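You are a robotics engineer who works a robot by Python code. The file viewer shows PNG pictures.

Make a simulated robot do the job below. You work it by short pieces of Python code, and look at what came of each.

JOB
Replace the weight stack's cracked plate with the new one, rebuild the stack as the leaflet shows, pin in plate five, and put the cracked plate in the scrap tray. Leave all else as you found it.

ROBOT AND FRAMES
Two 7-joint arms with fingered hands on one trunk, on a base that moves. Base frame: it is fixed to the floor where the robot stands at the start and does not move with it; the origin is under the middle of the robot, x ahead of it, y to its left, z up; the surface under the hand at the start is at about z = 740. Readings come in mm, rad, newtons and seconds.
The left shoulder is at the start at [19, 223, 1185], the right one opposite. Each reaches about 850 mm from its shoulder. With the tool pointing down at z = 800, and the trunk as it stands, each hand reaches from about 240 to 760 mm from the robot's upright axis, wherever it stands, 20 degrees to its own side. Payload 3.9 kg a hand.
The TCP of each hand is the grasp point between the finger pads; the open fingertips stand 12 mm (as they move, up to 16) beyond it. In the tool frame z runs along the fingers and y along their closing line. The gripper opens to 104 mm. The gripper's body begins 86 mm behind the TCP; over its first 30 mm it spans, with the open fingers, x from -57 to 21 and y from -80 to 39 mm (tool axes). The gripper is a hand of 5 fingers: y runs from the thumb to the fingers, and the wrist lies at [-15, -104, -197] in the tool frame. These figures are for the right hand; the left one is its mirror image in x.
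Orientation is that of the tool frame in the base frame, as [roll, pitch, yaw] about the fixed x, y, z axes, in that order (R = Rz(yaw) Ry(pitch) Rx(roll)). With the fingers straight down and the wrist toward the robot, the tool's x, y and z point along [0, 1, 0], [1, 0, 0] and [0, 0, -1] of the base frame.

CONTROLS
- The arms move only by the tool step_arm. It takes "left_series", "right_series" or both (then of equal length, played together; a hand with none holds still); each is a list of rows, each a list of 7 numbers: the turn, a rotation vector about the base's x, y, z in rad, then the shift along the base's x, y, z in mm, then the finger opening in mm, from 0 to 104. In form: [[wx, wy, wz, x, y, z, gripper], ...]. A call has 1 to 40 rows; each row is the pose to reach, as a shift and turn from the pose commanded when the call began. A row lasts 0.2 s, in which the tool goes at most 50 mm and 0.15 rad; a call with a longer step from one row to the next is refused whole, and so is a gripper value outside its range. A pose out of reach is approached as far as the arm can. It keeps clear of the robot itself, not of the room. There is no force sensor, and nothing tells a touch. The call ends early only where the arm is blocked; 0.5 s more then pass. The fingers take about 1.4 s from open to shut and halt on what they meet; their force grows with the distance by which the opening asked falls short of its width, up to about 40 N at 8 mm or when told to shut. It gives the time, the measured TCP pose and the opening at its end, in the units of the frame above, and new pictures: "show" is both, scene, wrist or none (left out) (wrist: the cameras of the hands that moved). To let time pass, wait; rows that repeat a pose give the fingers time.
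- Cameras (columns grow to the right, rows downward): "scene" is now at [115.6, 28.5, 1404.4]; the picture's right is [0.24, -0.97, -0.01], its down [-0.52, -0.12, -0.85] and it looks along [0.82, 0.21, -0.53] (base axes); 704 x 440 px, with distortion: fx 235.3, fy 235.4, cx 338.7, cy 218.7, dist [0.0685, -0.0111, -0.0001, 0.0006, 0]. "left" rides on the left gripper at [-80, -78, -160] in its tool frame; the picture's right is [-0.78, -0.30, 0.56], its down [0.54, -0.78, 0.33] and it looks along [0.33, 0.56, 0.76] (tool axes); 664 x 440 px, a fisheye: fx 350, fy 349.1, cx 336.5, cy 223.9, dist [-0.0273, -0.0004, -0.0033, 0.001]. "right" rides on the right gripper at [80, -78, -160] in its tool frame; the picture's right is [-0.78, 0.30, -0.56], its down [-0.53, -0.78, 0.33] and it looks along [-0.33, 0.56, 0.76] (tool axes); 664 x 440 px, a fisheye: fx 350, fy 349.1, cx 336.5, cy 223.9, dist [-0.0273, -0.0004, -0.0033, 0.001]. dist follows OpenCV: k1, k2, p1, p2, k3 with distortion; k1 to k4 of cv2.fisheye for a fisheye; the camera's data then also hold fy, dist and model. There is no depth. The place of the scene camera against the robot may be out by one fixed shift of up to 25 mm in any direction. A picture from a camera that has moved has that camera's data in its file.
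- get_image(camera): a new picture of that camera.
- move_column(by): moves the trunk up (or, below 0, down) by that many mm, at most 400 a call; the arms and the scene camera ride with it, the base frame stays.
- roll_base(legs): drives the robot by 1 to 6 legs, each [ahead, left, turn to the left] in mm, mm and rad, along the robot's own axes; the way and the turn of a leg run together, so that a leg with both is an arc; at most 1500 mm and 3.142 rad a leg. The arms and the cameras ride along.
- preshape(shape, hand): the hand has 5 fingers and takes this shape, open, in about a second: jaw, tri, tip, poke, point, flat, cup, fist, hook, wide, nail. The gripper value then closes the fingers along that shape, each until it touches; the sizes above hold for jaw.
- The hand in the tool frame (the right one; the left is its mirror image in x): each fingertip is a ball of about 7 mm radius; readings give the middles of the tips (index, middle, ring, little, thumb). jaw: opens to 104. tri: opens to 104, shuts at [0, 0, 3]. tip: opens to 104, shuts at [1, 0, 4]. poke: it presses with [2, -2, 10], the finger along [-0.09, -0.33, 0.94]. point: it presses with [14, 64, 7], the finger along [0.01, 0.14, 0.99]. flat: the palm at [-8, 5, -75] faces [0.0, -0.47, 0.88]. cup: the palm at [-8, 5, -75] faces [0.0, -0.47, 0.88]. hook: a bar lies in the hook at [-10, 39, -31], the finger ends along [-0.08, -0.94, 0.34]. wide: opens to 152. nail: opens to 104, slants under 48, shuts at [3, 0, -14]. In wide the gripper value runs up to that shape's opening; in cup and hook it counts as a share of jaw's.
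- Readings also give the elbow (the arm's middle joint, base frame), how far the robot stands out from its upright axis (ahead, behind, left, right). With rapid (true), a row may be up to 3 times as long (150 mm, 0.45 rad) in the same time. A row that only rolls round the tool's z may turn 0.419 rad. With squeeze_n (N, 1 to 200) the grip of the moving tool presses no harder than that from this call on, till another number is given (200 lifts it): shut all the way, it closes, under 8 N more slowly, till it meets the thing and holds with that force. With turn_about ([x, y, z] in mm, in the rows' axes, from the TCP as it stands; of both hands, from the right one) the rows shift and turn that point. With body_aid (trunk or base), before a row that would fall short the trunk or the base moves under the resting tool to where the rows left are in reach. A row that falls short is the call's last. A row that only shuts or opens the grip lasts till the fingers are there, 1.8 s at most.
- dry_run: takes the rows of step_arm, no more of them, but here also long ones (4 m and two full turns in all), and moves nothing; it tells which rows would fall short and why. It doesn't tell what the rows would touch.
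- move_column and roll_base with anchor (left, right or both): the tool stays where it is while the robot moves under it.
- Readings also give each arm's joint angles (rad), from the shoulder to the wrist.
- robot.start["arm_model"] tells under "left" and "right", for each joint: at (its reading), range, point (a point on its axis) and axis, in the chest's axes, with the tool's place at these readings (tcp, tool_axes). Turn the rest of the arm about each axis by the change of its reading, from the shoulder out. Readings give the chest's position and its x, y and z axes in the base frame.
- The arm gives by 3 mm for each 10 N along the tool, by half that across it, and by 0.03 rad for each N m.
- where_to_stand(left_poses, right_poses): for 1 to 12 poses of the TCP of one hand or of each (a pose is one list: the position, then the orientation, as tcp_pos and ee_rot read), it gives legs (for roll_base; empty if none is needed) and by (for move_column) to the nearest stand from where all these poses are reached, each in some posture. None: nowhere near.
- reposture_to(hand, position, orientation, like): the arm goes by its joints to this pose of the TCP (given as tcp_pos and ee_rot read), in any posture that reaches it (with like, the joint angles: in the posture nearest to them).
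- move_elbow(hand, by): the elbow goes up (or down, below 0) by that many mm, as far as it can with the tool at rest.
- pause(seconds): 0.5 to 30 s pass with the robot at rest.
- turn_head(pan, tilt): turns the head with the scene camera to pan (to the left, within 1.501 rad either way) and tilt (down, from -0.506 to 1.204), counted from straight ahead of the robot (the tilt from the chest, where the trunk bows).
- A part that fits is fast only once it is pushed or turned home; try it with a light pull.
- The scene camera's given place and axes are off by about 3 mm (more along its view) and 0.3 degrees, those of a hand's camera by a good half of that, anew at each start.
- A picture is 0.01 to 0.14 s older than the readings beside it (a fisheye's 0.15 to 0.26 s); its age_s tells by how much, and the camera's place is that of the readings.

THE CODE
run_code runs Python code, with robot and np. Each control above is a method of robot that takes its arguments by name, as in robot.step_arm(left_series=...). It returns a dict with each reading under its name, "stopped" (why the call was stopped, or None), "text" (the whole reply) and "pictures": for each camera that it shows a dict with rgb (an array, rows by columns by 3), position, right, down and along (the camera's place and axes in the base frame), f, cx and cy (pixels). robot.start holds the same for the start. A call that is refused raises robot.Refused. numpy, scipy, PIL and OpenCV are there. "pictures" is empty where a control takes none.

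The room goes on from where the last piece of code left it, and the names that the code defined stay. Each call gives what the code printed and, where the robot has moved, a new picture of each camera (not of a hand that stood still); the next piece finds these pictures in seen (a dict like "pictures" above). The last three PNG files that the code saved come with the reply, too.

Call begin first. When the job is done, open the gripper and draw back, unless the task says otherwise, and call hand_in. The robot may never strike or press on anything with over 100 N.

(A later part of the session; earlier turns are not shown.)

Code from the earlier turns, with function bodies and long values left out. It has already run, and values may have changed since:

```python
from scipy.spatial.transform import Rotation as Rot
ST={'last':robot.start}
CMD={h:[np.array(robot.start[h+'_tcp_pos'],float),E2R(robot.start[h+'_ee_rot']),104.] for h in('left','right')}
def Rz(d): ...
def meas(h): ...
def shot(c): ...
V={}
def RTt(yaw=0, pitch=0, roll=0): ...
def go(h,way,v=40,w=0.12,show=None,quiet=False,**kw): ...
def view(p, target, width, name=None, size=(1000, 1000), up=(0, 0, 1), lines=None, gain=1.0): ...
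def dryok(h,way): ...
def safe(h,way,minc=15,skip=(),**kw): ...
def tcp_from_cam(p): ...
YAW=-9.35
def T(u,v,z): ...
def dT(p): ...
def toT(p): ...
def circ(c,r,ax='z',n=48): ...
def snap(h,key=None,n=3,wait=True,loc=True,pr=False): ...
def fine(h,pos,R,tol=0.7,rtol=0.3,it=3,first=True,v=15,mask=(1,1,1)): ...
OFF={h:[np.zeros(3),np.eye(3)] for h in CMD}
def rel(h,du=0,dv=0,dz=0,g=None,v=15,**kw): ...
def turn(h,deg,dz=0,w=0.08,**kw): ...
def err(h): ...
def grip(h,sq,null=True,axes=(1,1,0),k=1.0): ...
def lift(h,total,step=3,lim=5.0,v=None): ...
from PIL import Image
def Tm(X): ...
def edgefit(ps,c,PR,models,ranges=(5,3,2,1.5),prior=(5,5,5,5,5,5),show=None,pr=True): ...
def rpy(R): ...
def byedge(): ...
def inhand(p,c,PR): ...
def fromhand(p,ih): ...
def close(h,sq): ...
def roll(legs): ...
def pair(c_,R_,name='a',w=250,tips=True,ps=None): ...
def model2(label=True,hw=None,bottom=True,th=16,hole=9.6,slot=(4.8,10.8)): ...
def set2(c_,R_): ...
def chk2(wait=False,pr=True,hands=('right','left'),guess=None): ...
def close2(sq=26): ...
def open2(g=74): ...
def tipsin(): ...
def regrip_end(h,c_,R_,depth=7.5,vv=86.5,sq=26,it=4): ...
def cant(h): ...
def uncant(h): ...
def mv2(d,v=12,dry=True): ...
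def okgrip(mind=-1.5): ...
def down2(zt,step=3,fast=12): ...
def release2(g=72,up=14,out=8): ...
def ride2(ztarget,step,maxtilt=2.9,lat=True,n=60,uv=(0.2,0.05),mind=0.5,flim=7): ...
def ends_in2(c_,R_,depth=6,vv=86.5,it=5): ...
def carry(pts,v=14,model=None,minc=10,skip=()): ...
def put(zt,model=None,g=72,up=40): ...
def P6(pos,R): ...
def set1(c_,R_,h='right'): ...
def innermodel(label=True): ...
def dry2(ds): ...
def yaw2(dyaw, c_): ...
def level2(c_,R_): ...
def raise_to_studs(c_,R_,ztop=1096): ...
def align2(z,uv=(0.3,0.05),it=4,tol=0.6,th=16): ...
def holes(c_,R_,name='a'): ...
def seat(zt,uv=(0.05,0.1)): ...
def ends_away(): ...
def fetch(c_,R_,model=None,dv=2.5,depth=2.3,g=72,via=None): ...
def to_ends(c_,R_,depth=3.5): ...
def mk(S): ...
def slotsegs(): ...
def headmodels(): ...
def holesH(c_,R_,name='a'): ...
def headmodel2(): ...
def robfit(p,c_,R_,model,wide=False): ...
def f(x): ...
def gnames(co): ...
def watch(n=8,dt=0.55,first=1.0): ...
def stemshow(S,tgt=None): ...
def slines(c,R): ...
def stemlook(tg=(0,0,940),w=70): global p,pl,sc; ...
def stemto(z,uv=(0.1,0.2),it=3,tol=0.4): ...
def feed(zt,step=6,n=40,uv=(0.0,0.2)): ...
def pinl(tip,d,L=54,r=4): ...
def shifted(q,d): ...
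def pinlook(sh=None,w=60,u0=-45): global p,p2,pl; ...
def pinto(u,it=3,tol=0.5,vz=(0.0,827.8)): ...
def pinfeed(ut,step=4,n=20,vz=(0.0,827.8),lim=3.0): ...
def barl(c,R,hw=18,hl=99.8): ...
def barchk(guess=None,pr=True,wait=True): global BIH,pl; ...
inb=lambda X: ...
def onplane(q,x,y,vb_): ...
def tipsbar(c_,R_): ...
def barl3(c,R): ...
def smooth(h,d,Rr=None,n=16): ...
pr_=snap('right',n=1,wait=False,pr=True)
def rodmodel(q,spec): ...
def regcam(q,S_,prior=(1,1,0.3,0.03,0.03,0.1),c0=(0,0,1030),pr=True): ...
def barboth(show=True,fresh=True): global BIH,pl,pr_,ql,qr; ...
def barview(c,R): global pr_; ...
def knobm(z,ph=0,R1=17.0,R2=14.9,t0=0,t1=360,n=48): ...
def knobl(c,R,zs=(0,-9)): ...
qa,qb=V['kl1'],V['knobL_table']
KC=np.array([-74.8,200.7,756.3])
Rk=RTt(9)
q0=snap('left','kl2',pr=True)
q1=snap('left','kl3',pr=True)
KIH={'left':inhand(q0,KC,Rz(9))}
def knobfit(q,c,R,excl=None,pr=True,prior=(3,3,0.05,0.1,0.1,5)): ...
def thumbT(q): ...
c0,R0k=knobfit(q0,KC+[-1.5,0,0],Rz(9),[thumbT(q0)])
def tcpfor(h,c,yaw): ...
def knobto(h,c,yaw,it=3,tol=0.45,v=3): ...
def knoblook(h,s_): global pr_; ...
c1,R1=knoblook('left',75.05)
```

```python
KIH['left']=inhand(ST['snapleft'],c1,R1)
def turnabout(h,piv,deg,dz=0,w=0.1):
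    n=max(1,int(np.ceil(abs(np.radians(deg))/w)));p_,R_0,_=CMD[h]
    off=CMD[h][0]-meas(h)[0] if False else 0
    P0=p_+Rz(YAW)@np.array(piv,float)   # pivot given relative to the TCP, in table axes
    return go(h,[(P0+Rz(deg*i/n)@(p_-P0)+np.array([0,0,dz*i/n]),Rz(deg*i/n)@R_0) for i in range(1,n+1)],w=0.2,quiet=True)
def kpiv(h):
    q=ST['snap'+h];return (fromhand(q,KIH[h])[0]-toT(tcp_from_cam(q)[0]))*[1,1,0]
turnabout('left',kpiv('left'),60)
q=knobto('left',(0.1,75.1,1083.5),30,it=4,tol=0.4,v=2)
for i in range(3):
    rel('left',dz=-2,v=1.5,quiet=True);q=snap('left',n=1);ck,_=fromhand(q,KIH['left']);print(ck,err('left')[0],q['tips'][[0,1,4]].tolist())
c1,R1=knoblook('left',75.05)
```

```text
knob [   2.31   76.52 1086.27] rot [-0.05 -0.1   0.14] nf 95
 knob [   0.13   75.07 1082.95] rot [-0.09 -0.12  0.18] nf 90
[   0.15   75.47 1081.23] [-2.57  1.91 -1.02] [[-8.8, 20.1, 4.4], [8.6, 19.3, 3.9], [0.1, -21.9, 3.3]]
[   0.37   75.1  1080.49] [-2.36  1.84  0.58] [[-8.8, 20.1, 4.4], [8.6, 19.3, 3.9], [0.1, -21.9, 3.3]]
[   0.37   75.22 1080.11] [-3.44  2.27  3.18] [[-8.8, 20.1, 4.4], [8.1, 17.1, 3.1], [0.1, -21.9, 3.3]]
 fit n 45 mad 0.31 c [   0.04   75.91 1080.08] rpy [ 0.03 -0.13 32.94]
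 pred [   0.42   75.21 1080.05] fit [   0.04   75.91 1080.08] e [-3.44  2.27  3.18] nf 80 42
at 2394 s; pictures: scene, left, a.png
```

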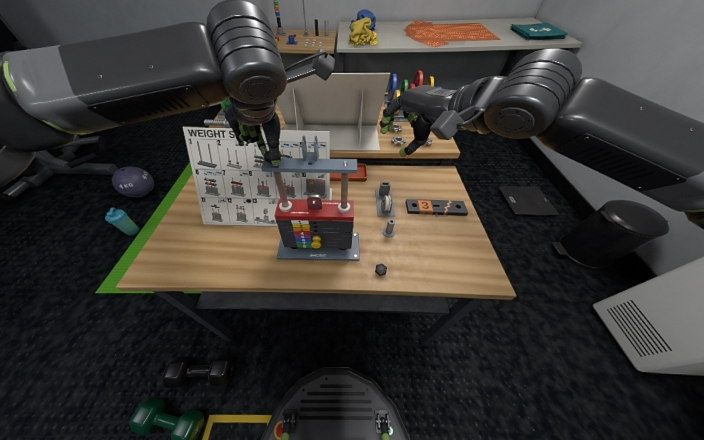

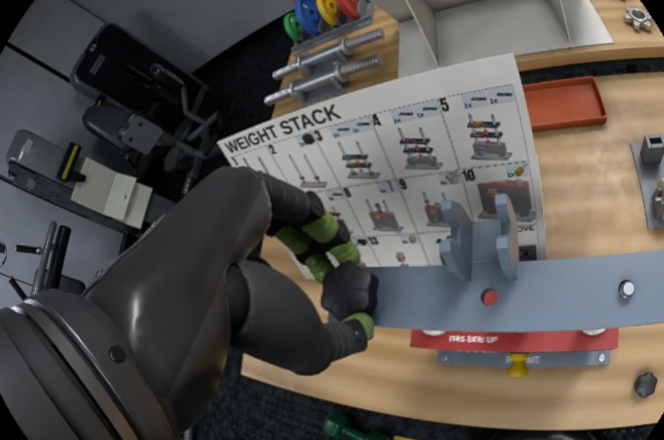

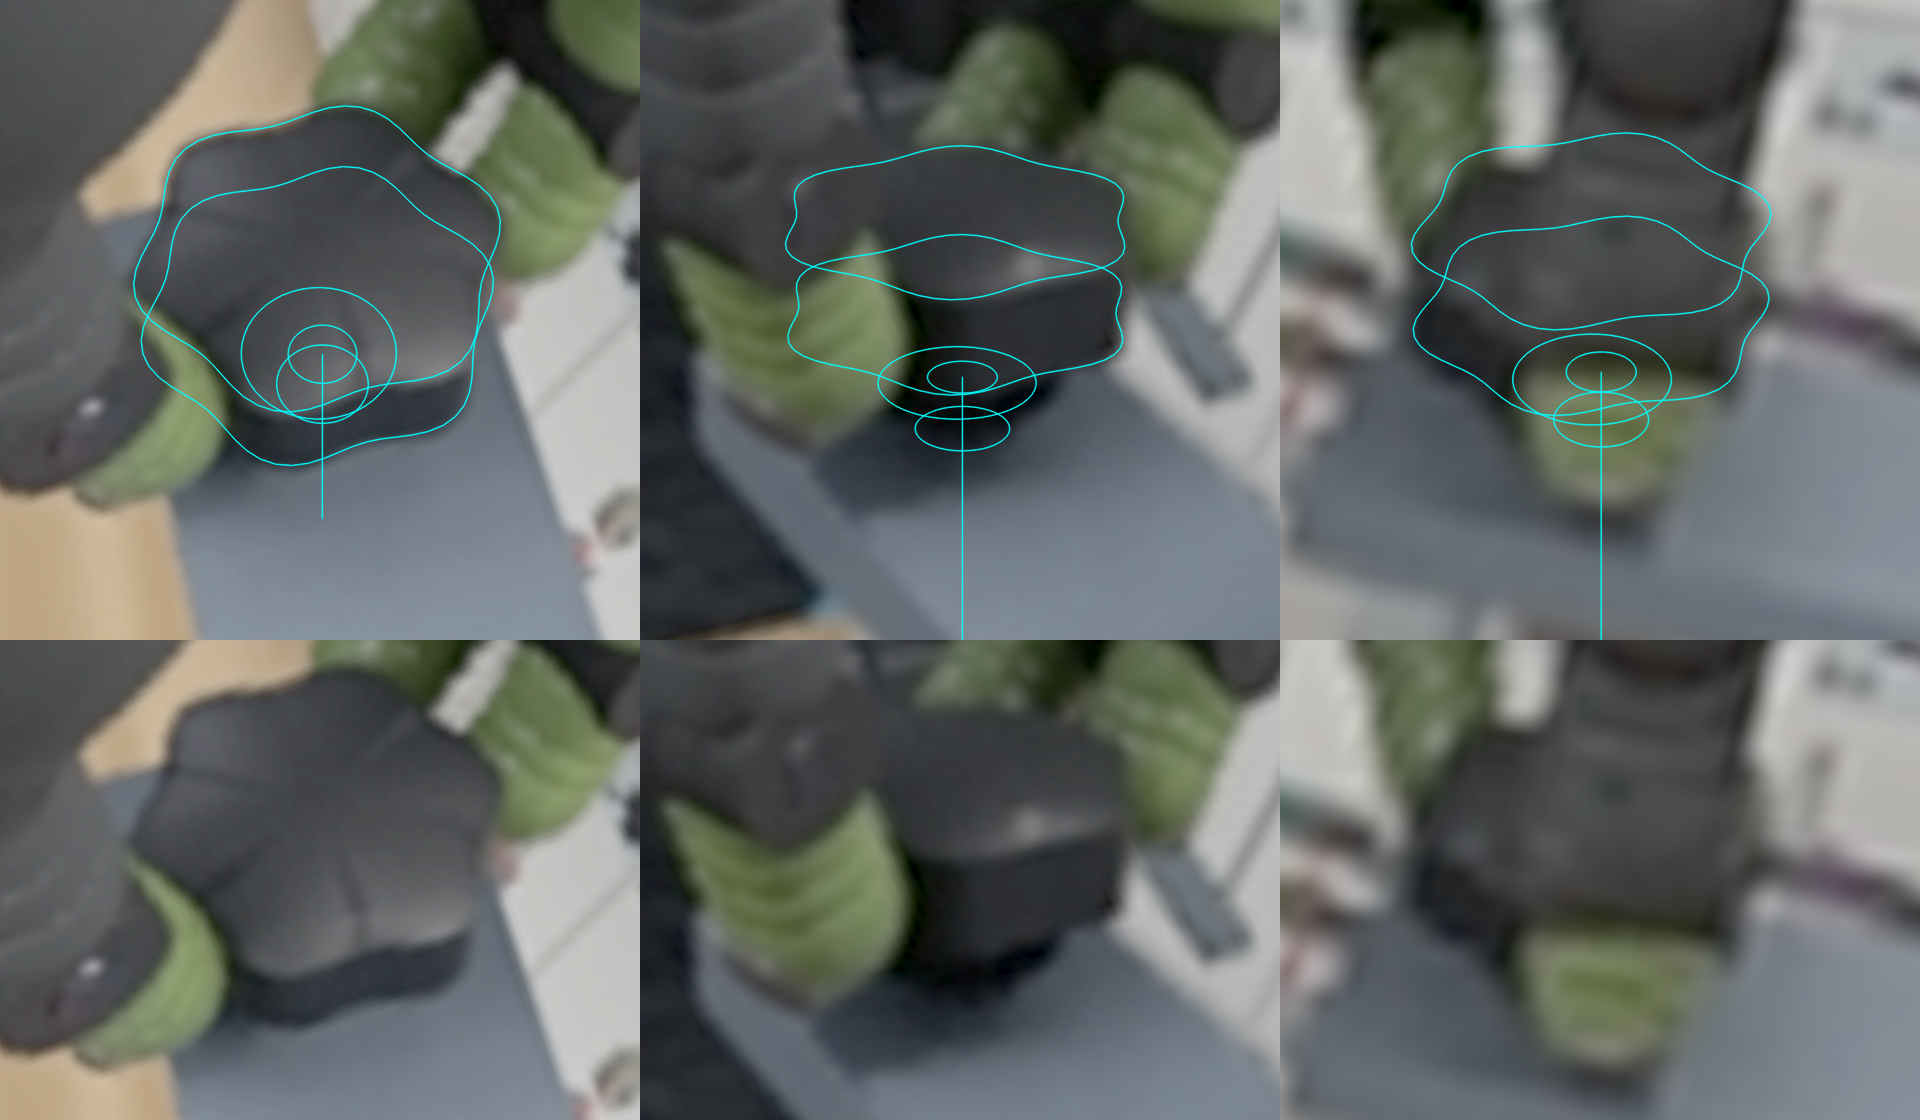

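```python
def dryturn(h,deg):
    p_,R_0,_=CMD[h];return dryok(h,[(p_,Rz(deg*i/6)@R_0) for i in range(1,7)])
def kz(h):
    q=snap(h,n=1);ck,_=fromhand(q,KIH[h]);print('  knob',ck.round(1),'e',err(h)[0].round(1),err(h)[1].round(1),q['tips'][[0,1,4]].tolist(),'nf',q['nf']);return ck
if dryturn('left',-180):
    pv=kpiv('left')
    turnabout('left',pv,-90,dz=0.3);kz('left')
    turnabout('left',kpiv('left'),-90,dz=-0.3);k0=kz('left')
    rel('left',dz=6,v=2,quiet=True);k1=kz('left')
    print('rise',k1[2]-k0[2])
    c1,R1=knoblook('left',75.05)
```

```text
every row is in reach
  knob [  -0.7   74.7 1079.6] e [-0.3  3.9  2. ] [-0.1 -0.3  0.2] [[-8.8, 19.0, 3.8], [8.8, 18.1, 2.7], [0.1, -21.9, 3.3]] nf 42
  knob [  -2.1   73.9 1077.8] e [-0.9  1.5  2.6] [-0.3 -0.2  0.3] [[-9.1, 18.1, 3.2], [9.2, 17.1, 3.2], [-0.2, -22.9, 2.9]] nf 33
  knob [  -1.8   74.  1082.8] e [-0.2  1.9  0.7] [-0.1 -0.1  0.3] [[-9.0, 17.3, 4.5], [9.6, 17.3, 4.8], [-0.2, -22.9, 2.9]] nf 35
rise 5.0892541510761475
 fit n 28 mad 0.45 c [  -3.19   71.36 1082.1 ] rpy [   0.09    0.05 -147.3 ]
 pred [  -1.62   73.54 1082.1 ] fit [  -3.19   71.36 1082.1 ] e [-0.1   1.76  0.58] nf 35 53
at 2407 s; pictures: scene, left, a.png
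```

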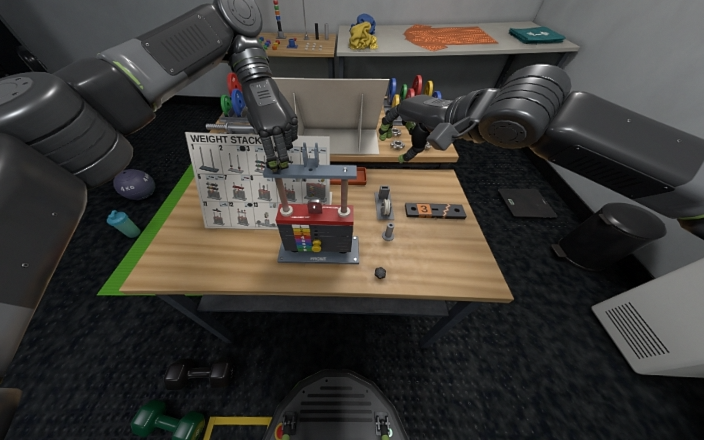

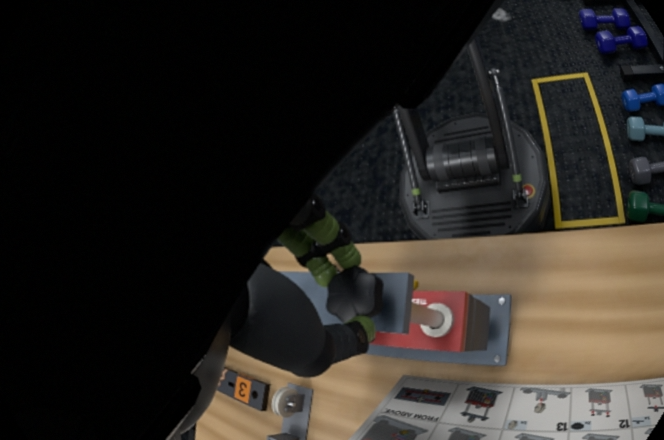

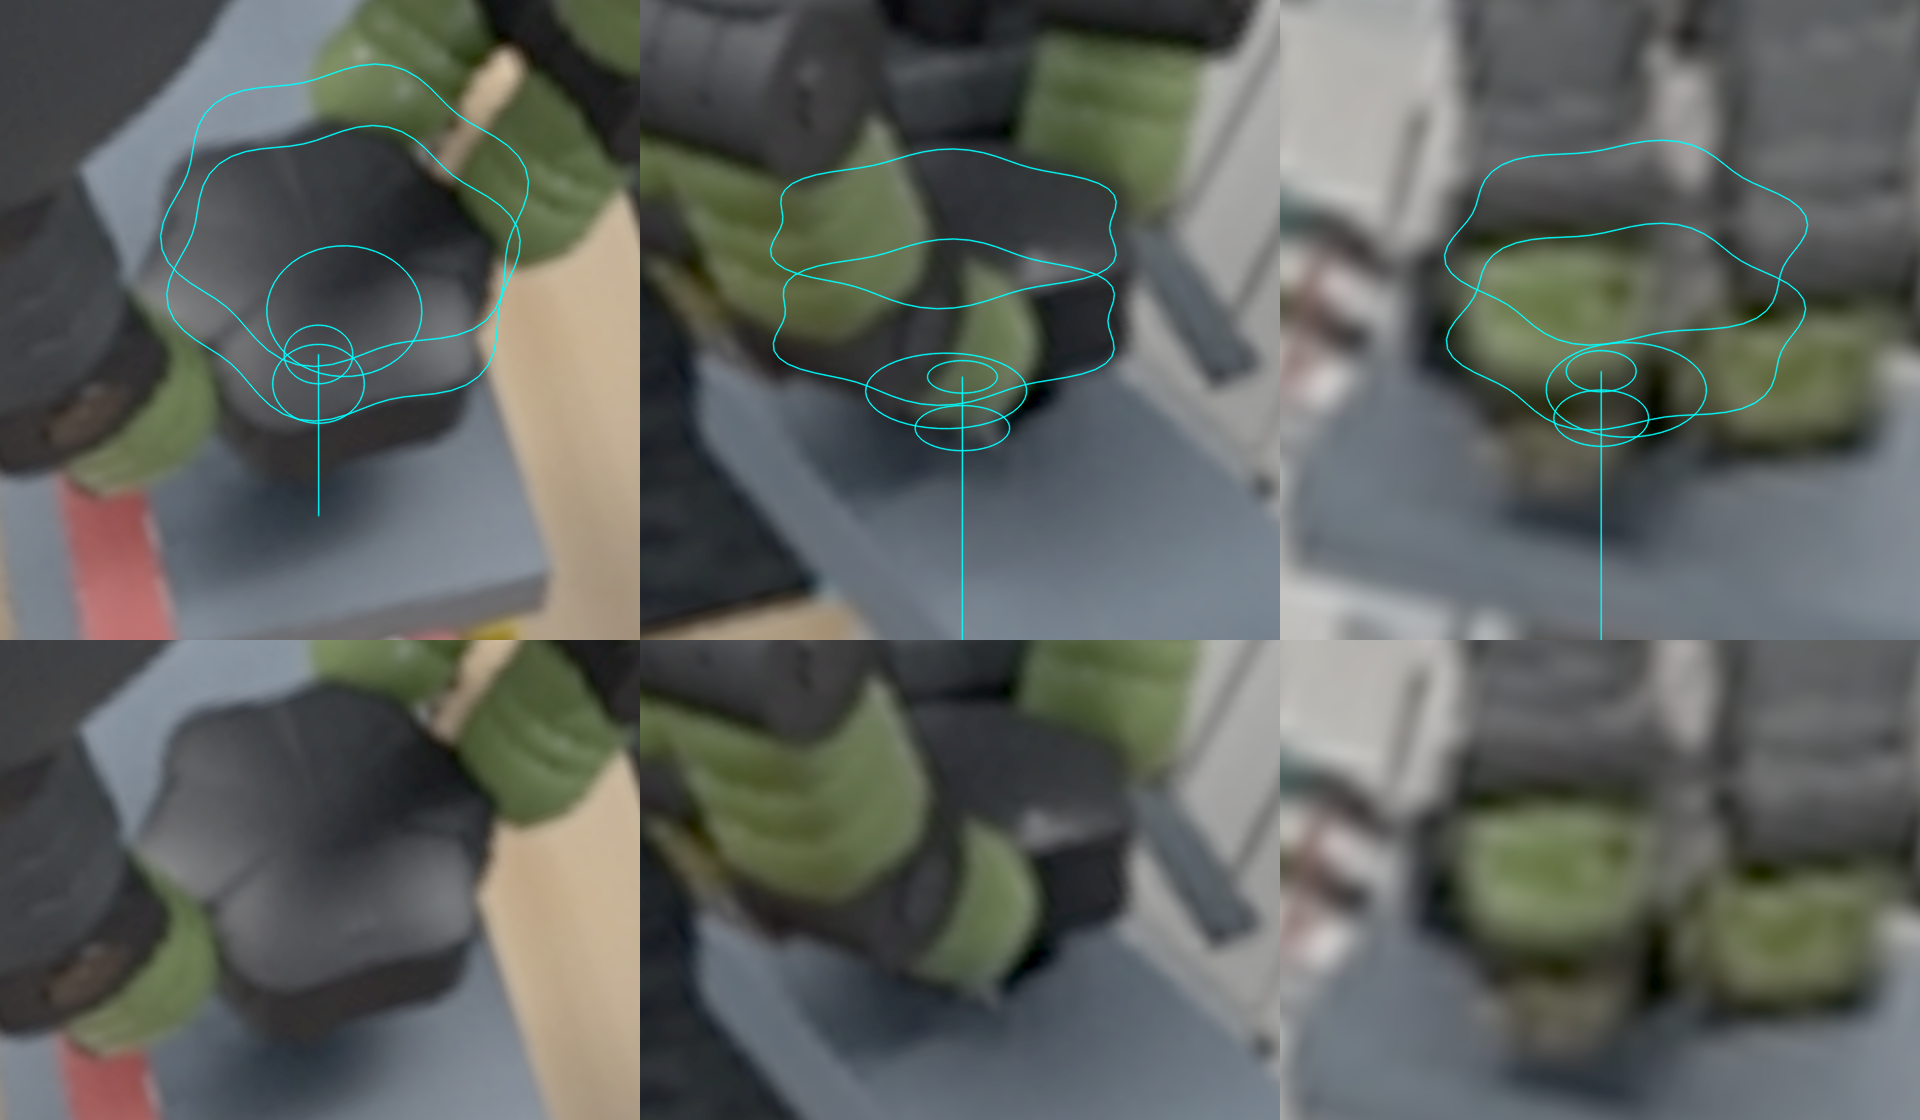

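```python
rel('left',dz=-3,v=2,quiet=True)
go('left',[(None,None,52)],quiet=True)
KY={'left':(30,-150),'right':(150,-30)};KS={'left':75.05,'right':-74.95}
def knobobs(h,z,save=None):
    o='right' if h=='left' else 'left';qo=snap(o,n=2,wait=False);s_=KS[h]
    return view(qo,T(0,s_,1068),48,size=(480,420),gain=1.7,lines=[[T(0.2,s_,1058.5),T(0.2,s_,1057)]])['out']
def screw(h,z,sq=14,nseg=4,stop=3.0,y0=None,y1=None):
    y0=KY[h][0] if y0 is None else y0;y1=KY[h][1] if y1 is None else y1
    ycur=np.degrees(np.arctan2(*(Rz(-YAW)@CMD[h][1])[[1,0],1]));
    if h=='left' and ycur>90: ycur-=360
    if h=='right' and ycur<-90: ycur+=360
    turn(h,y0-ycur,w=0.14,quiet=True)
    OFF[h]=[CMD[h][0]-T(0.2,KS[h],z),np.eye(3)]
    fine(h,T(0.2,KS[h],z),RTt(y0),it=2,tol=0.8,rtol=0.5,first=False)
    im=knobobs(h,z)
    close(h,sq);t0=np.array(ST['last'][h+'_fingertips'])[[0,1,4]];tight=False
    for i in range(nseg):
        turn(h,(y1-y0)/nseg,dz=-1.25*abs(y1-y0)/360/nseg,w=0.1,quiet=True)
        t=np.array(ST['last'][h+'_fingertips'])[[0,1,4]];tw=(t[:2,0].mean()-t[2,0])-(t0[:2,0].mean()-t0[2,0])
        print('   seg',i,'twist',round(tw,1),t.tolist(),'e',err(h)[0].round(1),err(h)[1].round(1))
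        if abs(tw)>stop: tight=True;break
    return tight,im
ims=[]
for k in range(3):
    tight,im=screw('left',1079.2-0.625*k);ims.append(im)
    if tight: break
    go('left',[(None,None,52)],quiet=True)
ims.append(knobobs('left',0));Image.fromarray(np.hstack(ims)).save('a.png');KIMS=ims
```

```text
fine left feat 84 err [-0.34 -2.66  0.52] rot [ 0.05  0.22 -0.12]
 fine left feat 89 err [-0.43 -0.81  0.39] rot [ 0.09  0.22 -0.14]
 fine left feat 93 err [-0.56  0.89  0.25] rot [ 0.09 -0.21  0.36]
 closed 25.8 1 [-2.18  1.93 -0.65]
   seg 0 twist 0.2 [[-9.0, 20.8, 4.3], [9.3, 19.5, 4.1], [0.1, -20.8, 2.8]] e [-0.1  2.1 -0.4] [-0.1 -0.4  0.2]
   seg 1 twist -0.3 [[-9.0, 20.8, 4.3], [9.3, 19.5, 4.1], [0.6, -19.8, 1.6]] e [ 0.6  2.9 -0. ] [-0.2 -0.4  0.1]
   seg 2 twist 0.1 [[-7.6, 19.7, 3.1], [9.7, 17.4, 4.0], [1.0, -21.4, 2.4]] e [0.  0.9 0. ] [-0.4 -0.1  0.3]
   seg 3 twist 0.8 [[-7.7, 19.3, 3.3], [8.4, 17.8, 3.6], [-0.4, -21.7, 4.0]] e [-1.4 -0.6  0.8] [-0.2 -0.1  0.1]
 fine left feat 85 err [-1.02  0.48  0.16] rot [-0.26 -0.19  0.22]
 fine left feat 92 err [ 0.47 -0.08 -0.22] rot [ 0.02 -0.14 -0.08]
 closed 27.3 1 [-1.8   0.92 -1.08]
   seg 0 twist 0.1 [[-9.0, 20.2, 3.9], [8.9, 18.6, 4.1], [0.2, -20.0, 3.4]] e [-1.6  1.6  0.4] [ 0.1 -0.5  0.1]
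   seg 1 twist -0.5 [[-9.0, 20.2, 3.9], [8.7, 20.2, 4.2], [0.7, -20.9, 3.0]] e [-1.6  1.9  0.6] [-0.4 -0.2  0.3]
   seg 2 twist -0.5 [[-8.3, 18.7, 3.1], [9.3, 18.6, 4.7], [1.4, -22.1, 2.5]] e [-1.9  1.1  0.2] [-0.2 -0.1  0. ]
   seg 3 twist 0.4 [[-9.0, 19.3, 3.2], [7.7, 18.5, 4.7], [-0.7, -22.4, 2.4]] e [-1.7  1.2  0.6] [-0.1  0.2 -0.3]
 fine left feat 81 err [0.44 0.38 0.97] rot [ 0.25  0.08 -0.05]
 fine left feat 84 err [-0.33 -0.13 -1.67] rot [-0.22  0.1  -0.07]
 fine left feat 90 err [-0.2   0.39  0.95] rot [-0.22  0.1  -0.08]
 closed 25.1 1 [-1.01  1.85  0.15]
   seg 0 twist 0.0 [[-8.8, 20.0, 4.6], [9.0, 18.8, 3.5], [0.0, -20.9, 2.6]] e [-1.2  2.4 -0.7] [-0.2 -0.  -0.2]
   seg 1 twist -0.4 [[-8.7, 19.1, 3.9], [9.0, 18.8, 3.5], [0.5, -20.8, 2.8]] e [-1.2  2.6  0.2] [-0.1  0.1 -0. ]
   seg 2 twist -0.4 [[-8.7, 19.1, 3.9], [9.8, 17.8, 4.4], [0.9, -22.0, 2.6]] e [-2.5  0.6  0.9] [-0.2  0.  -0. ]
   seg 3 twist 0.8 [[-8.8, 18.7, 3.8], [9.8, 17.8, 4.4], [-0.4, -22.2, 3.1]] e [-2.1  0.9  1.3] [-0.5  0.4 -0.2]
at 2470 s; pictures: scene, left, a.png
```

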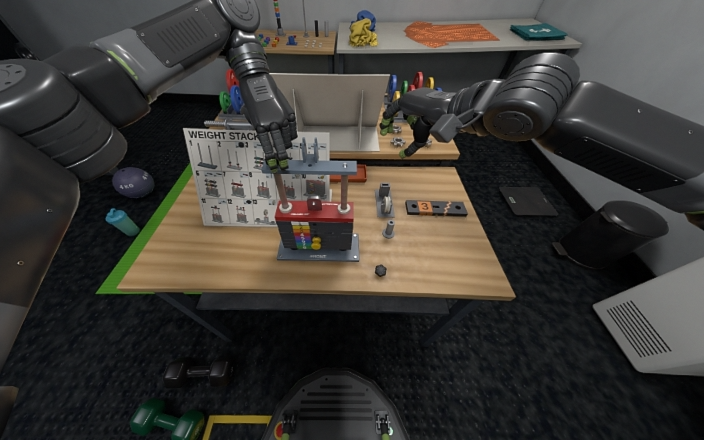

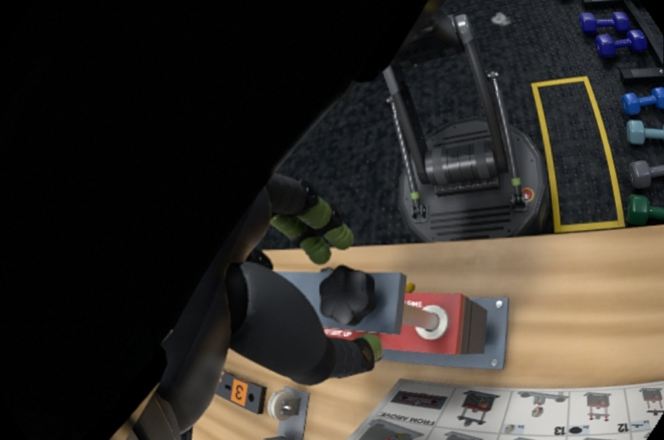

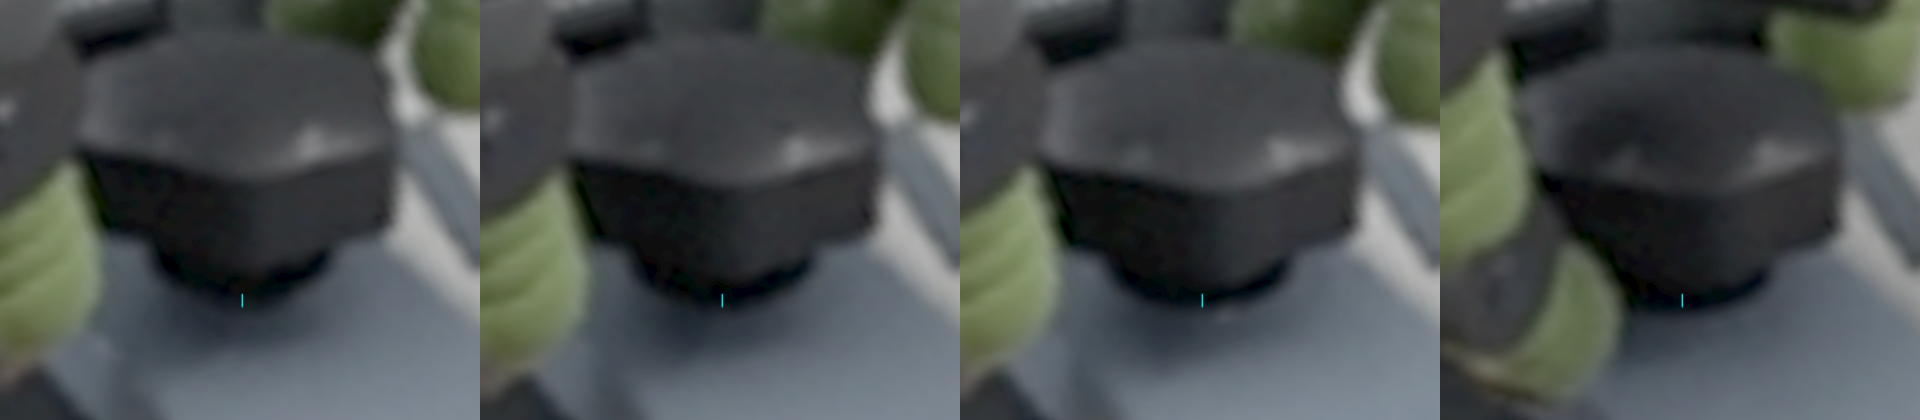

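```python
ims=[]
for k in range(3,7):
    tight,im=screw('left',max(1075.2,1079.2-0.625*k),nseg=6,stop=2.5);ims.append(im)
    if tight: break
    go('left',[(None,None,52)],quiet=True)
print(k,tight)
ims.append(knobobs('left',0));Image.fromarray(np.hstack(ims[-4:])).save('a.png')
```

```text
fine left feat 85 err [-0.15  0.51  0.93] rot [-0.1  -0.17  0.08]
 fine left feat 85 err [ 0.8  -0.09 -1.41] rot [-0.09 -0.18 -0.03]
 fine left feat 82 err [ 0.1  -1.14  1.06] rot [-0.14  0.36 -0.05]
 closed 24.2 1 [-0.59 -0.04 -0.54]
   seg 0 twist 0.2 [[-9.7, 20.5, 4.7], [8.6, 19.8, 4.1], [0.3, -20.8, 3.2]] e [-0.5  0.3 -0.1] [-0.1 -0.   0.4]
   seg 1 twist 3.0 [[-8.7, 19.2, 4.0], [9.6, 18.8, 4.9], [-1.5, -20.7, 2.7]] e [-0.3  0.6 -0. ] [-0.1  0.   0.2]
3 True
at 2485 s; pictures: scene, left, a.png
```

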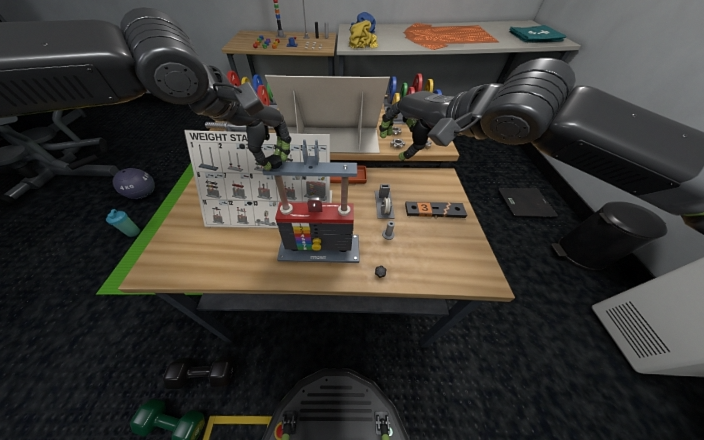

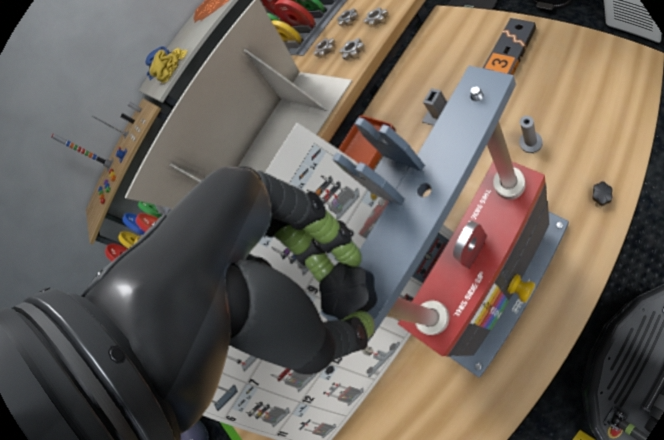

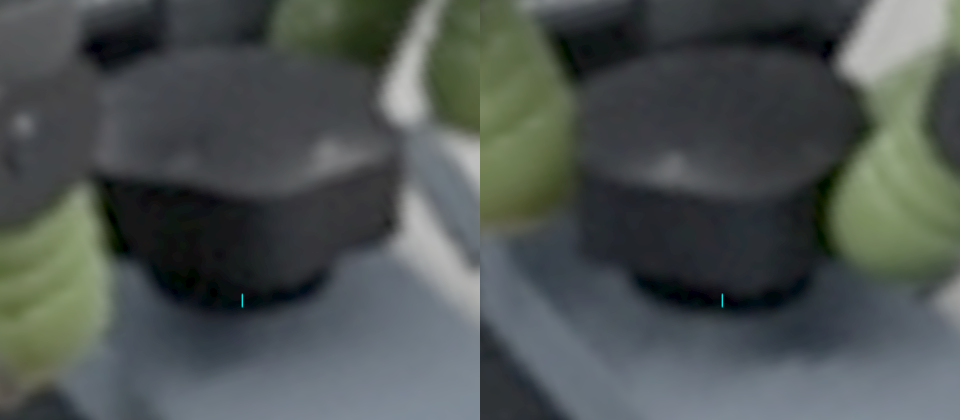

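```python
def hyaw(h):
    y=np.degrees(np.arctan2(*(Rz(-YAW)@CMD[h][1])[[1,0],1]))
    if h=='left' and y>90: y-=360
    if h=='right' and y<-90: y+=360
    return y
def kphase(h,z,guess=None,pr=True):
    q=snap(h,n=1);best=None;y=hyaw(h)
    for ph in (0,15,30,45):
        c,R=knobfit(q,np.array([0.2,KS[h],z]),Rz(y+ph),[thumbT(q)],pr=False,prior=(1.5,1.5,0.05,0.1,0.1,30));r=np.concatenate(ST['efobs'][1]);s_=(np.abs(r)<0.6).sum()
        if best is None or s_>best[0]: best=(s_,c,(rpy(R)[2]-y+20)%60-20)
    t=q['tips'][[0,1,4]]
    if pr: print('  hand',round(y),'knob lag',round(best[2],1),'c',best[1].round(1),'n',best[0],'tw',round(t[:2,0].mean()-t[2,0],1),t.tolist(),'e',err(h)[0].round(1),err(h)[1].round(1))
    return best[2]
kphase('left',1077.5)
for i in range(4):
    turn('left',-30,dz=-0.1,w=0.1,quiet=True);kphase('left',1077.3)
```

```text
hand -30 knob lag 15.8 c [  -0.4   75.6 1077.5] n 43 tw 1.5 [[-8.7, 19.2, 4.0], [8.6, 20.4, 3.8], [-1.5, -20.7, 2.7]] e [-0.3  0.5 -0. ] [-0.2  0.2  0.3]
  hand -60 knob lag 16.0 c [  -0.    75.5 1077.3] n 39 tw -0.1 [[-10.1, 19.3, 3.7], [9.1, 19.8, 3.7], [-0.4, -20.0, 3.6]] e [-1.1  1.6  0.4] [-0.  -0.3  0.1]
  hand -90 knob lag 16.6 c [   0.2   75.1 1077.3] n 41 tw -0.1 [[-10.5, 17.7, 4.0], [9.2, 19.1, 3.8], [-0.6, -20.9, 3.5]] e [-1.   1.   0.6] [-0.5 -0.2  0.1]
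  hand -120 knob lag 17.0 c [   0.9   75.6 1077.3] n 41 tw 2.8 [[-8.4, 18.4, 4.7], [9.3, 18.0, 4.0], [-2.3, -21.7, 2.5]] e [-0.5  0.9  1. ] [-0.1 -0.  -0.1]
  hand -150 knob lag 18.8 c [   0.4   75.3 1077.3] n 42 tw 1.3 [[-8.4, 18.4, 4.7], [9.3, 18.0, 4.0], [-0.8, -22.3, 3.6]] e [-0.8  1.2  0.8] [-0.2  0.1 -0.2]
at 2494 s; pictures: scene, left
```

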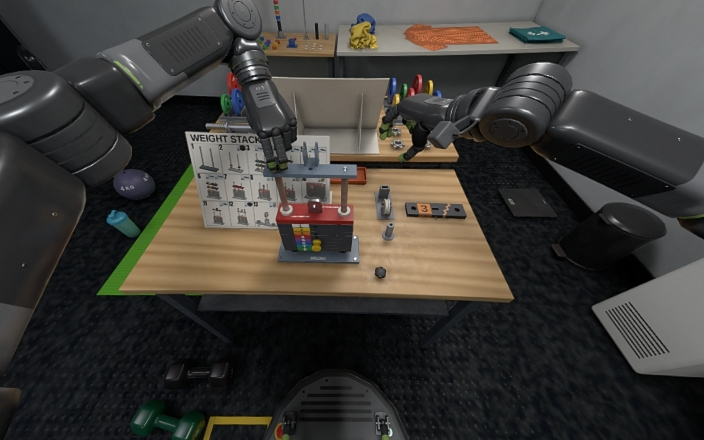

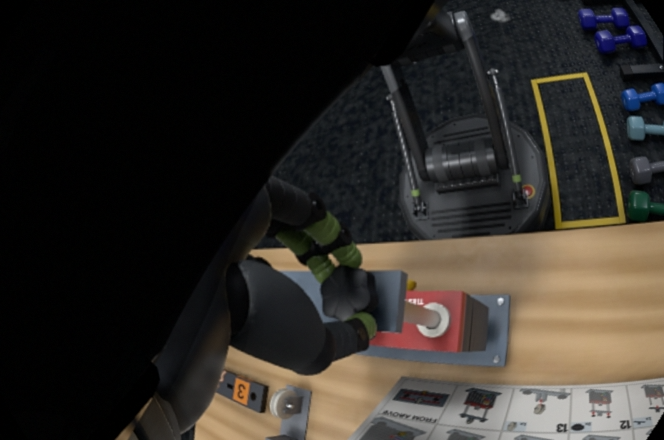

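```python
def screw2(h,z,y0,y1,sq=14,seg=30,lagmax=9):
    go(h,[(None,None,52)],quiet=True)
    turn(h,y0-hyaw(h),w=0.14,quiet=True)
    OFF[h]=[CMD[h][0]-T(0.2,KS[h],z-0.6),np.eye(3)]
    fine(h,T(0.2,KS[h],z-0.6),RTt(y0),it=1,tol=1.0,rtol=0.6,first=False)
    im=knobobs(h,z);close(h,sq);l0=kphase(h,z);y=y0
    while y>y1+1:
        s_=min(seg,y-y1);turn(h,-s_,dz=-1.25*s_/360,w=0.1,quiet=True);y-=s_;z-=1.25*s_/360
        l=kphase(h,z)
        if abs((l-l0+30)%60-30)>lagmax: return True,z,l,im
        l0=l
    return False,z,l,im
zk=1077.0;ims=[]
for k in range(4):
    tight,zk,lag,im=screw2('left',zk,30,-150,seg=36 if k<2 else 25.8);ims.append(im)
    if tight: break
print(k,tight,zk)
ims.append(knobobs('left',0));Image.fromarray(np.hstack(ims[-4:])).save('a.png')
```

```text
fine left feat 85 err [-0.32 -0.43  1.05] rot [0.05 0.18 0.15]
 fine left feat 87 err [-0.18 -0.26 -0.15] rot [0.09 0.15 0.14]
 closed 26.2 1 [-1.48  2.73 -0.94]
  hand 30 knob lag 16.6 c [   0.5   75.9 1077. ] n 41 tw 0.4 [[-9.3, 19.5, 3.9], [9.3, 20.1, 3.0], [-0.4, -19.4, 2.7]] e [-1.5  2.7 -0.9] [ 0.1 -0.1  0.2]
  hand -6 knob lag 13.9 c [  -0.7   75.5 1076.9] n 46 tw -1.3 [[-9.7, 19.1, 3.4], [8.8, 20.2, 4.6], [0.9, -20.3, 3.2]] e [-1.3  2.8 -0.5] [ 0.3 -0.2  0.2]
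  hand -42 knob lag 16.7 c [  -0.2   75.3 1076.8] n 44 tw 0.2 [[-8.5, 20.3, 3.0], [8.8, 20.2, 4.6], [0.0, -20.6, 2.4]] e [-1.3  1.8 -0.5] [ 0.  -0.4 -0.1]
  hand -78 knob lag 16.3 c [   0.3   75.1 1076.7] n 35 tw -0.5 [[-9.7, 19.5, 4.5], [8.8, 20.2, 4.6], [0.1, -20.5, 2.1]] e [-0.8  1.9 -0.5] [-0.5 -0.5 -0.1]
  hand -114 knob lag 15.1 c [   0.6   75.  1076.5] n 44 tw -0.6 [[-9.0, 18.2, 4.5], [9.3, 18.7, 3.5], [0.8, -20.8, 2.6]] e [-0.6  1.5 -0.7] [-0.6 -0.3  0. ]
  hand -150 knob lag 18.2 c [  -0.    75.2 1076.4] n 43 tw 1.1 [[-9.0, 18.2, 4.5], [9.3, 18.7, 3.5], [-0.9, -20.9, 3.3]] e [-0.5  1.  -0.6] [-0.2  0.1 -0. ]
 fine left feat 91 err [-0.91 -0.09  0.52] rot [ 0.01 -0.05  0.16]
 closed 24.4 1 [-1.29  2.15 -0.21]
  hand 30 knob lag 15.3 c [   0.4   75.8 1076.4] n 39 tw -0.3 [[-9.1, 20.1, 3.9], [9.1, 19.1, 3.1], [0.3, -20.1, 3.8]] e [-1.3  2.2 -0.2] [-0.  -0.2  0. ]
  hand -6 knob lag 15.6 c [  -0.4   75.3 1076.3] n 45 tw -0.4 [[-9.1, 20.1, 3.9], [8.9, 19.5, 3.9], [0.3, -20.1, 3.8]] e [-1.8  2.7  1. ] [ 0.1 -0.5  0. ]
  hand -42 knob lag 15.7 c [  -0.3   75.4 1076.1] n 46 tw -0.1 [[-9.1, 20.2, 3.0], [8.8, 18.8, 3.2], [0.0, -21.7, 4.1]] e [-1.1  1.3  0.4] [-0.1 -0.4  0. ]
  hand -78 knob lag 17.0 c [   0.1   75.2 1076. ] n 36 tw -0.3 [[-9.1, 20.2, 3.0], [8.4, 20.7, 4.3], [0.0, -21.7, 4.1]] e [-1.   1.6  0.6] [-0.4 -0.1  0.2]
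  hand -114 knob lag 18.2 c [   0.4   75.3 1075.9] n 42 tw 1.5 [[-8.2, 18.4, 4.7], [8.4, 18.0, 4.3], [-1.4, -20.8, 3.2]] e [-1.9  1.  -0.1] [-0.4  0.1  0.1]
  hand -150 knob lag 17.4 c [   0.3   75.1 1075.8] n 43 tw 0.1 [[-9.3, 19.3, 4.7], [8.7, 18.2, 3.5], [-0.4, -22.3, 3.3]] e [-2.1  1.2 -0.5] [-0.4  0.1 -0.2]
 fine left feat 85 err [0.25 0.31 0.95] rot [ 0.06 -0.05 -0.03]
 closed 23.1 2 [-1.67  1.38  0.41]
  hand 30 knob lag 15.1 c [   0.4   76.  1075.8] n 37 tw 0.7 [[-8.7, 18.8, 3.9], [9.3, 19.5, 3.9], [-0.4, -20.8, 2.9]] e [-1.7  1.4  0.4] [ 0.1 -0.1 -0.1]
  hand 4 knob lag 15.8 c [  -0.3   75.4 1075.7] n 44 tw -1.4 [[-10.7, 20.5, 4.2], [8.5, 20.3, 4.4], [0.3, -20.0, 3.6]] e [-2.1  1.3  0.4] [ 0.3 -0.6  0.2]
  hand -22 knob lag 16.0 c [  -0.5   75.7 1075.6] n 43 tw 0.6 [[-9.0, 20.2, 4.4], [8.5, 20.3, 4.4], [-0.8, -19.9, 3.6]] e [-1.1  2.2 -0. ] [ 0.1 -0.5  0. ]
  hand -47 knob lag 15.7 c [  -0.5   75.6 1075.5] n 43 tw -1.0 [[-8.4, 19.2, 3.7], [8.5, 20.3, 4.4], [1.0, -21.0, 3.3]] e [-0.8  2.2 -0.1] [ 0.1 -0.5 -0.2]
  hand -73 knob lag 18.9 c [   0.    75.4 1075.4] n 39 tw 0.1 [[-8.1, 19.3, 4.1], [8.7, 19.2, 4.3], [0.2, -21.5, 3.1]] e [-0.9  2.   0.1] [-0.3 -0.1  0.1]
  hand -99 knob lag 16.0 c [   0.4   75.1 1075.3] n 40 tw -0.9 [[-8.3, 17.5, 3.5], [8.7, 19.2, 4.3], [1.1, -21.3, 2.6]] e [-1.1  2.  -0. ] [-0.2 -0.  -0.2]
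  hand -125 knob lag 16.0 c [   0.3   75.2 1075.2] n 45 tw -0.7 [[-8.3, 17.5, 3.5], [8.7, 19.2, 4.3], [0.9, -22.1, 2.9]] e [-0.9  1.8 -0. ] [-0.1  0.1  0. ]
  hand -150 knob lag 17.4 c [   0.    74.9 1075.1] n 39 tw 1.2 [[-7.4, 18.1, 4.2], [8.5, 19.2, 4.6], [-0.6, -21.6, 2.7]] e [-0.3 -0.1  0.7] [-0.1  0.3  0. ]
 fine left feat 93 err [-0.86 -0.13  0.07] rot [ 0.15 -0.07  0.26]
 closed 24.2 1 [-2.88  1.38 -0.86]
  hand 30 knob lag 16.4 c [   0.1   75.7 1075.2] n 41 tw 0.0 [[-9.2, 19.7, 4.8], [8.8, 19.5, 4.1], [-0.2, -19.7, 2.8]] e [-2.9  1.5 -0.9] [ 0.2 -0.2  0.3]
  hand 4 knob lag 18.4 c [  -0.5   75.5 1075.1] n 43 tw 0.1 [[-9.4, 21.6, 3.9], [8.0, 20.3, 3.9], [-0.8, -19.5, 2.3]] e [-2.5  2.5  0.1] [ 0.1 -0.  -0.2]
  hand -22 knob lag 18.6 c [  -0.4   75.6 1075. ] n 47 tw 0.1 [[-9.3, 20.5, 4.1], [8.0, 20.3, 3.9], [-0.8, -19.5, 2.3]] e [-1.   2.4 -0.7] [-0.2 -0.3  0.2]
  hand -47 knob lag 22.9 c [  -0.2   75.6 1074.9] n 41 tw 1.5 [[-9.3, 20.5, 4.1], [9.0, 18.4, 3.9], [-1.7, -19.7, 3.2]] e [-0.9  3.2 -0.1] [ 0.  -0.4  0.2]
  hand -73 knob lag 35.0 c [   0.3   75.1 1074.8] n 38 tw 1.6 [[-9.1, 18.9, 4.1], [8.5, 19.9, 4.5], [-1.9, -21.0, 2.3]] e [-3.6 -0.4 -0.5] [-0.  -0.2  0.2]
3 True 1074.766666666666
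at 2583 s; pictures: scene, left, a.png
```

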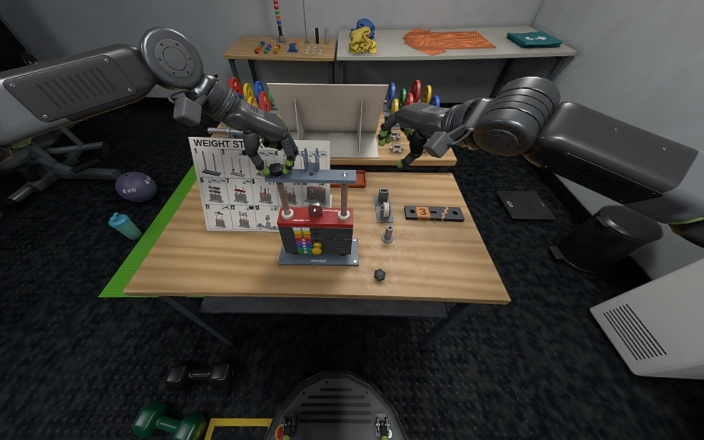

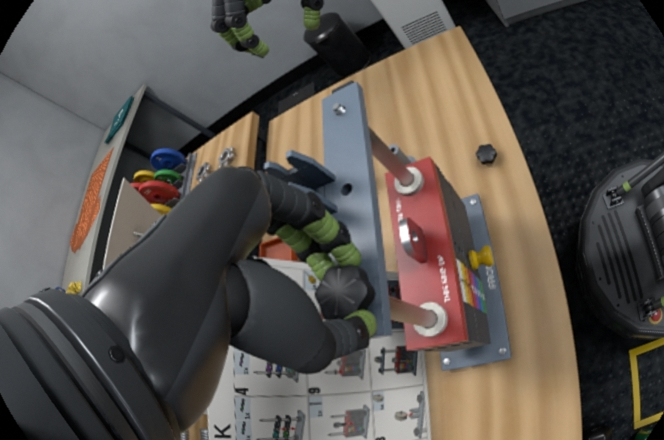

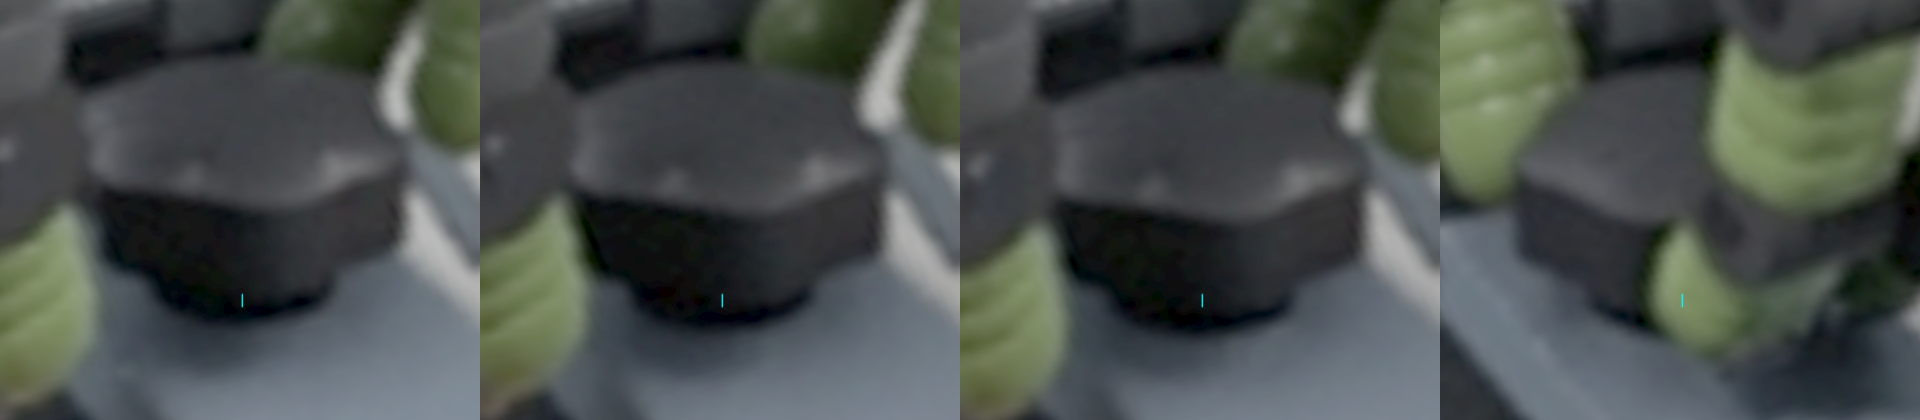

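```python
def snug(h,z,y0,sq,n=5,seg=10):
    go(h,[(None,None,52)],quiet=True)
    turn(h,y0-hyaw(h),w=0.14,quiet=True)
    OFF[h]=[CMD[h][0]-T(0.2,KS[h],z-0.6),np.eye(3)]
    fine(h,T(0.2,KS[h],z-0.6),RTt(y0),it=1,tol=1.0,rtol=0.6,first=False)
    l=kphase(h,z);a0=hyaw(h)+l;print(' open: knob at',round(a0,1))
    close(h,sq);l0=kphase(h,z);a=hyaw(h)+l0;stall=0
    for i in range(n):
        turn(h,-seg,w=0.06,quiet=True);l=kphase(h,z);dl=(l-l0+30)%60-30;l0=l;a+=dl-seg;print('     knob at',round(a,1),'moved',round(seg-dl,1))
        stall=stall+1 if seg-dl<0.3*seg else 0
        if stall>=2: break
    return a
snug('left',1074.8,15,22,n=7)
```

```text
fine left feat 64 err [-0.53  0.1  -0.07] rot [-0.03 -0.08  0.13]
  hand 15 knob lag 7.3 c [   0.1   75.7 1074.8] n 44 tw 0.6 [[-8.8, 33.1, 3.8], [8.8, 33.1, 4.1], [-0.6, -34.3, 3.0]] e [-1.6  1.3 -1.1] [-0.  -0.1  0.1]
 open: knob at 22.3
 closed 24.4 1 [-1.24  1.25 -1.4 ]
  hand 15 knob lag 7.8 c [  -0.1   75.7 1074.8] n 39 tw -0.2 [[-8.9, 20.6, 3.9], [10.5, 20.0, 4.6], [1.0, -19.7, 2.5]] e [-1.2  1.2 -1.4] [-0.  -0.1  0.1]
  hand 5 knob lag 16.5 c [  -0.3   75.1 1074.8] n 41 tw 3.8 [[-7.9, 19.9, 3.7], [9.0, 18.5, 3.9], [-3.3, -20.7, 3.5]] e [-1.8  3.2  0.6] [0.2 0.1 0.6]
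     knob at 21.5 moved 1.3
  hand -5 knob lag 21.3 c [  -0.5   75.1 1074.8] n 42 tw 1.6 [[-10.0, 20.1, 4.4], [9.8, 18.4, 3.0], [-1.7, -19.9, 3.1]] e [-2.   2.1 -0.3] [ 0.2 -0.5  0.6]
     knob at 16.3 moved 5.2
  hand -15 knob lag 21.4 c [  -0.5   75.6 1074.8] n 43 tw 0.3 [[-10.0, 20.1, 4.4], [9.8, 18.4, 3.0], [-0.4, -20.5, 3.7]] e [-1.6  2.5 -0.4] [-0.1 -0.1  1. ]
     knob at 6.4 moved 10.0
  hand -25 knob lag 22.8 c [  -0.2   75.3 1074.8] n 43 tw 0.6 [[-8.5, 19.6, 3.8], [9.8, 18.4, 3.0], [0.1, -20.1, 3.0]] e [-1.6  2.6 -0.3] [-0.  -0.3  1. ]
     knob at -2.2 moved 8.6
  hand -35 knob lag 24.0 c [  -0.    75.3 1074.8] n 44 tw 0.2 [[-8.5, 19.6, 3.8], [9.1, 18.1, 2.9], [0.1, -20.1, 3.0]] e [-0.2  2.2 -0.6] [-0.2 -0.3  0.6]
     knob at -11.0 moved 8.7
  hand -45 knob lag 26.8 c [  -0.2   75.4 1074.8] n 47 tw -17.6 [[-10.0, 19.0, 4.1], [8.5, 15.5, 1.4], [16.8, -4.9, -2.6]] e [ 4.   4.5 -1.5] [-0.3 -0.5 -0.2]
     knob at -18.2 moved 7.2
  hand -55 knob lag 36.8 c [  -0.2   75.8 1074.8] n 44 tw -13.4 [[-8.8, 21.4, 4.1], [8.9, 13.5, 1.7], [13.4, -5.5, -2.0]] e [ 4.9  5.3 -1.1] [-0.6 -0.4  0.8]
     knob at -18.2 moved -0.0
at 2603 s; pictures: scene, left
```

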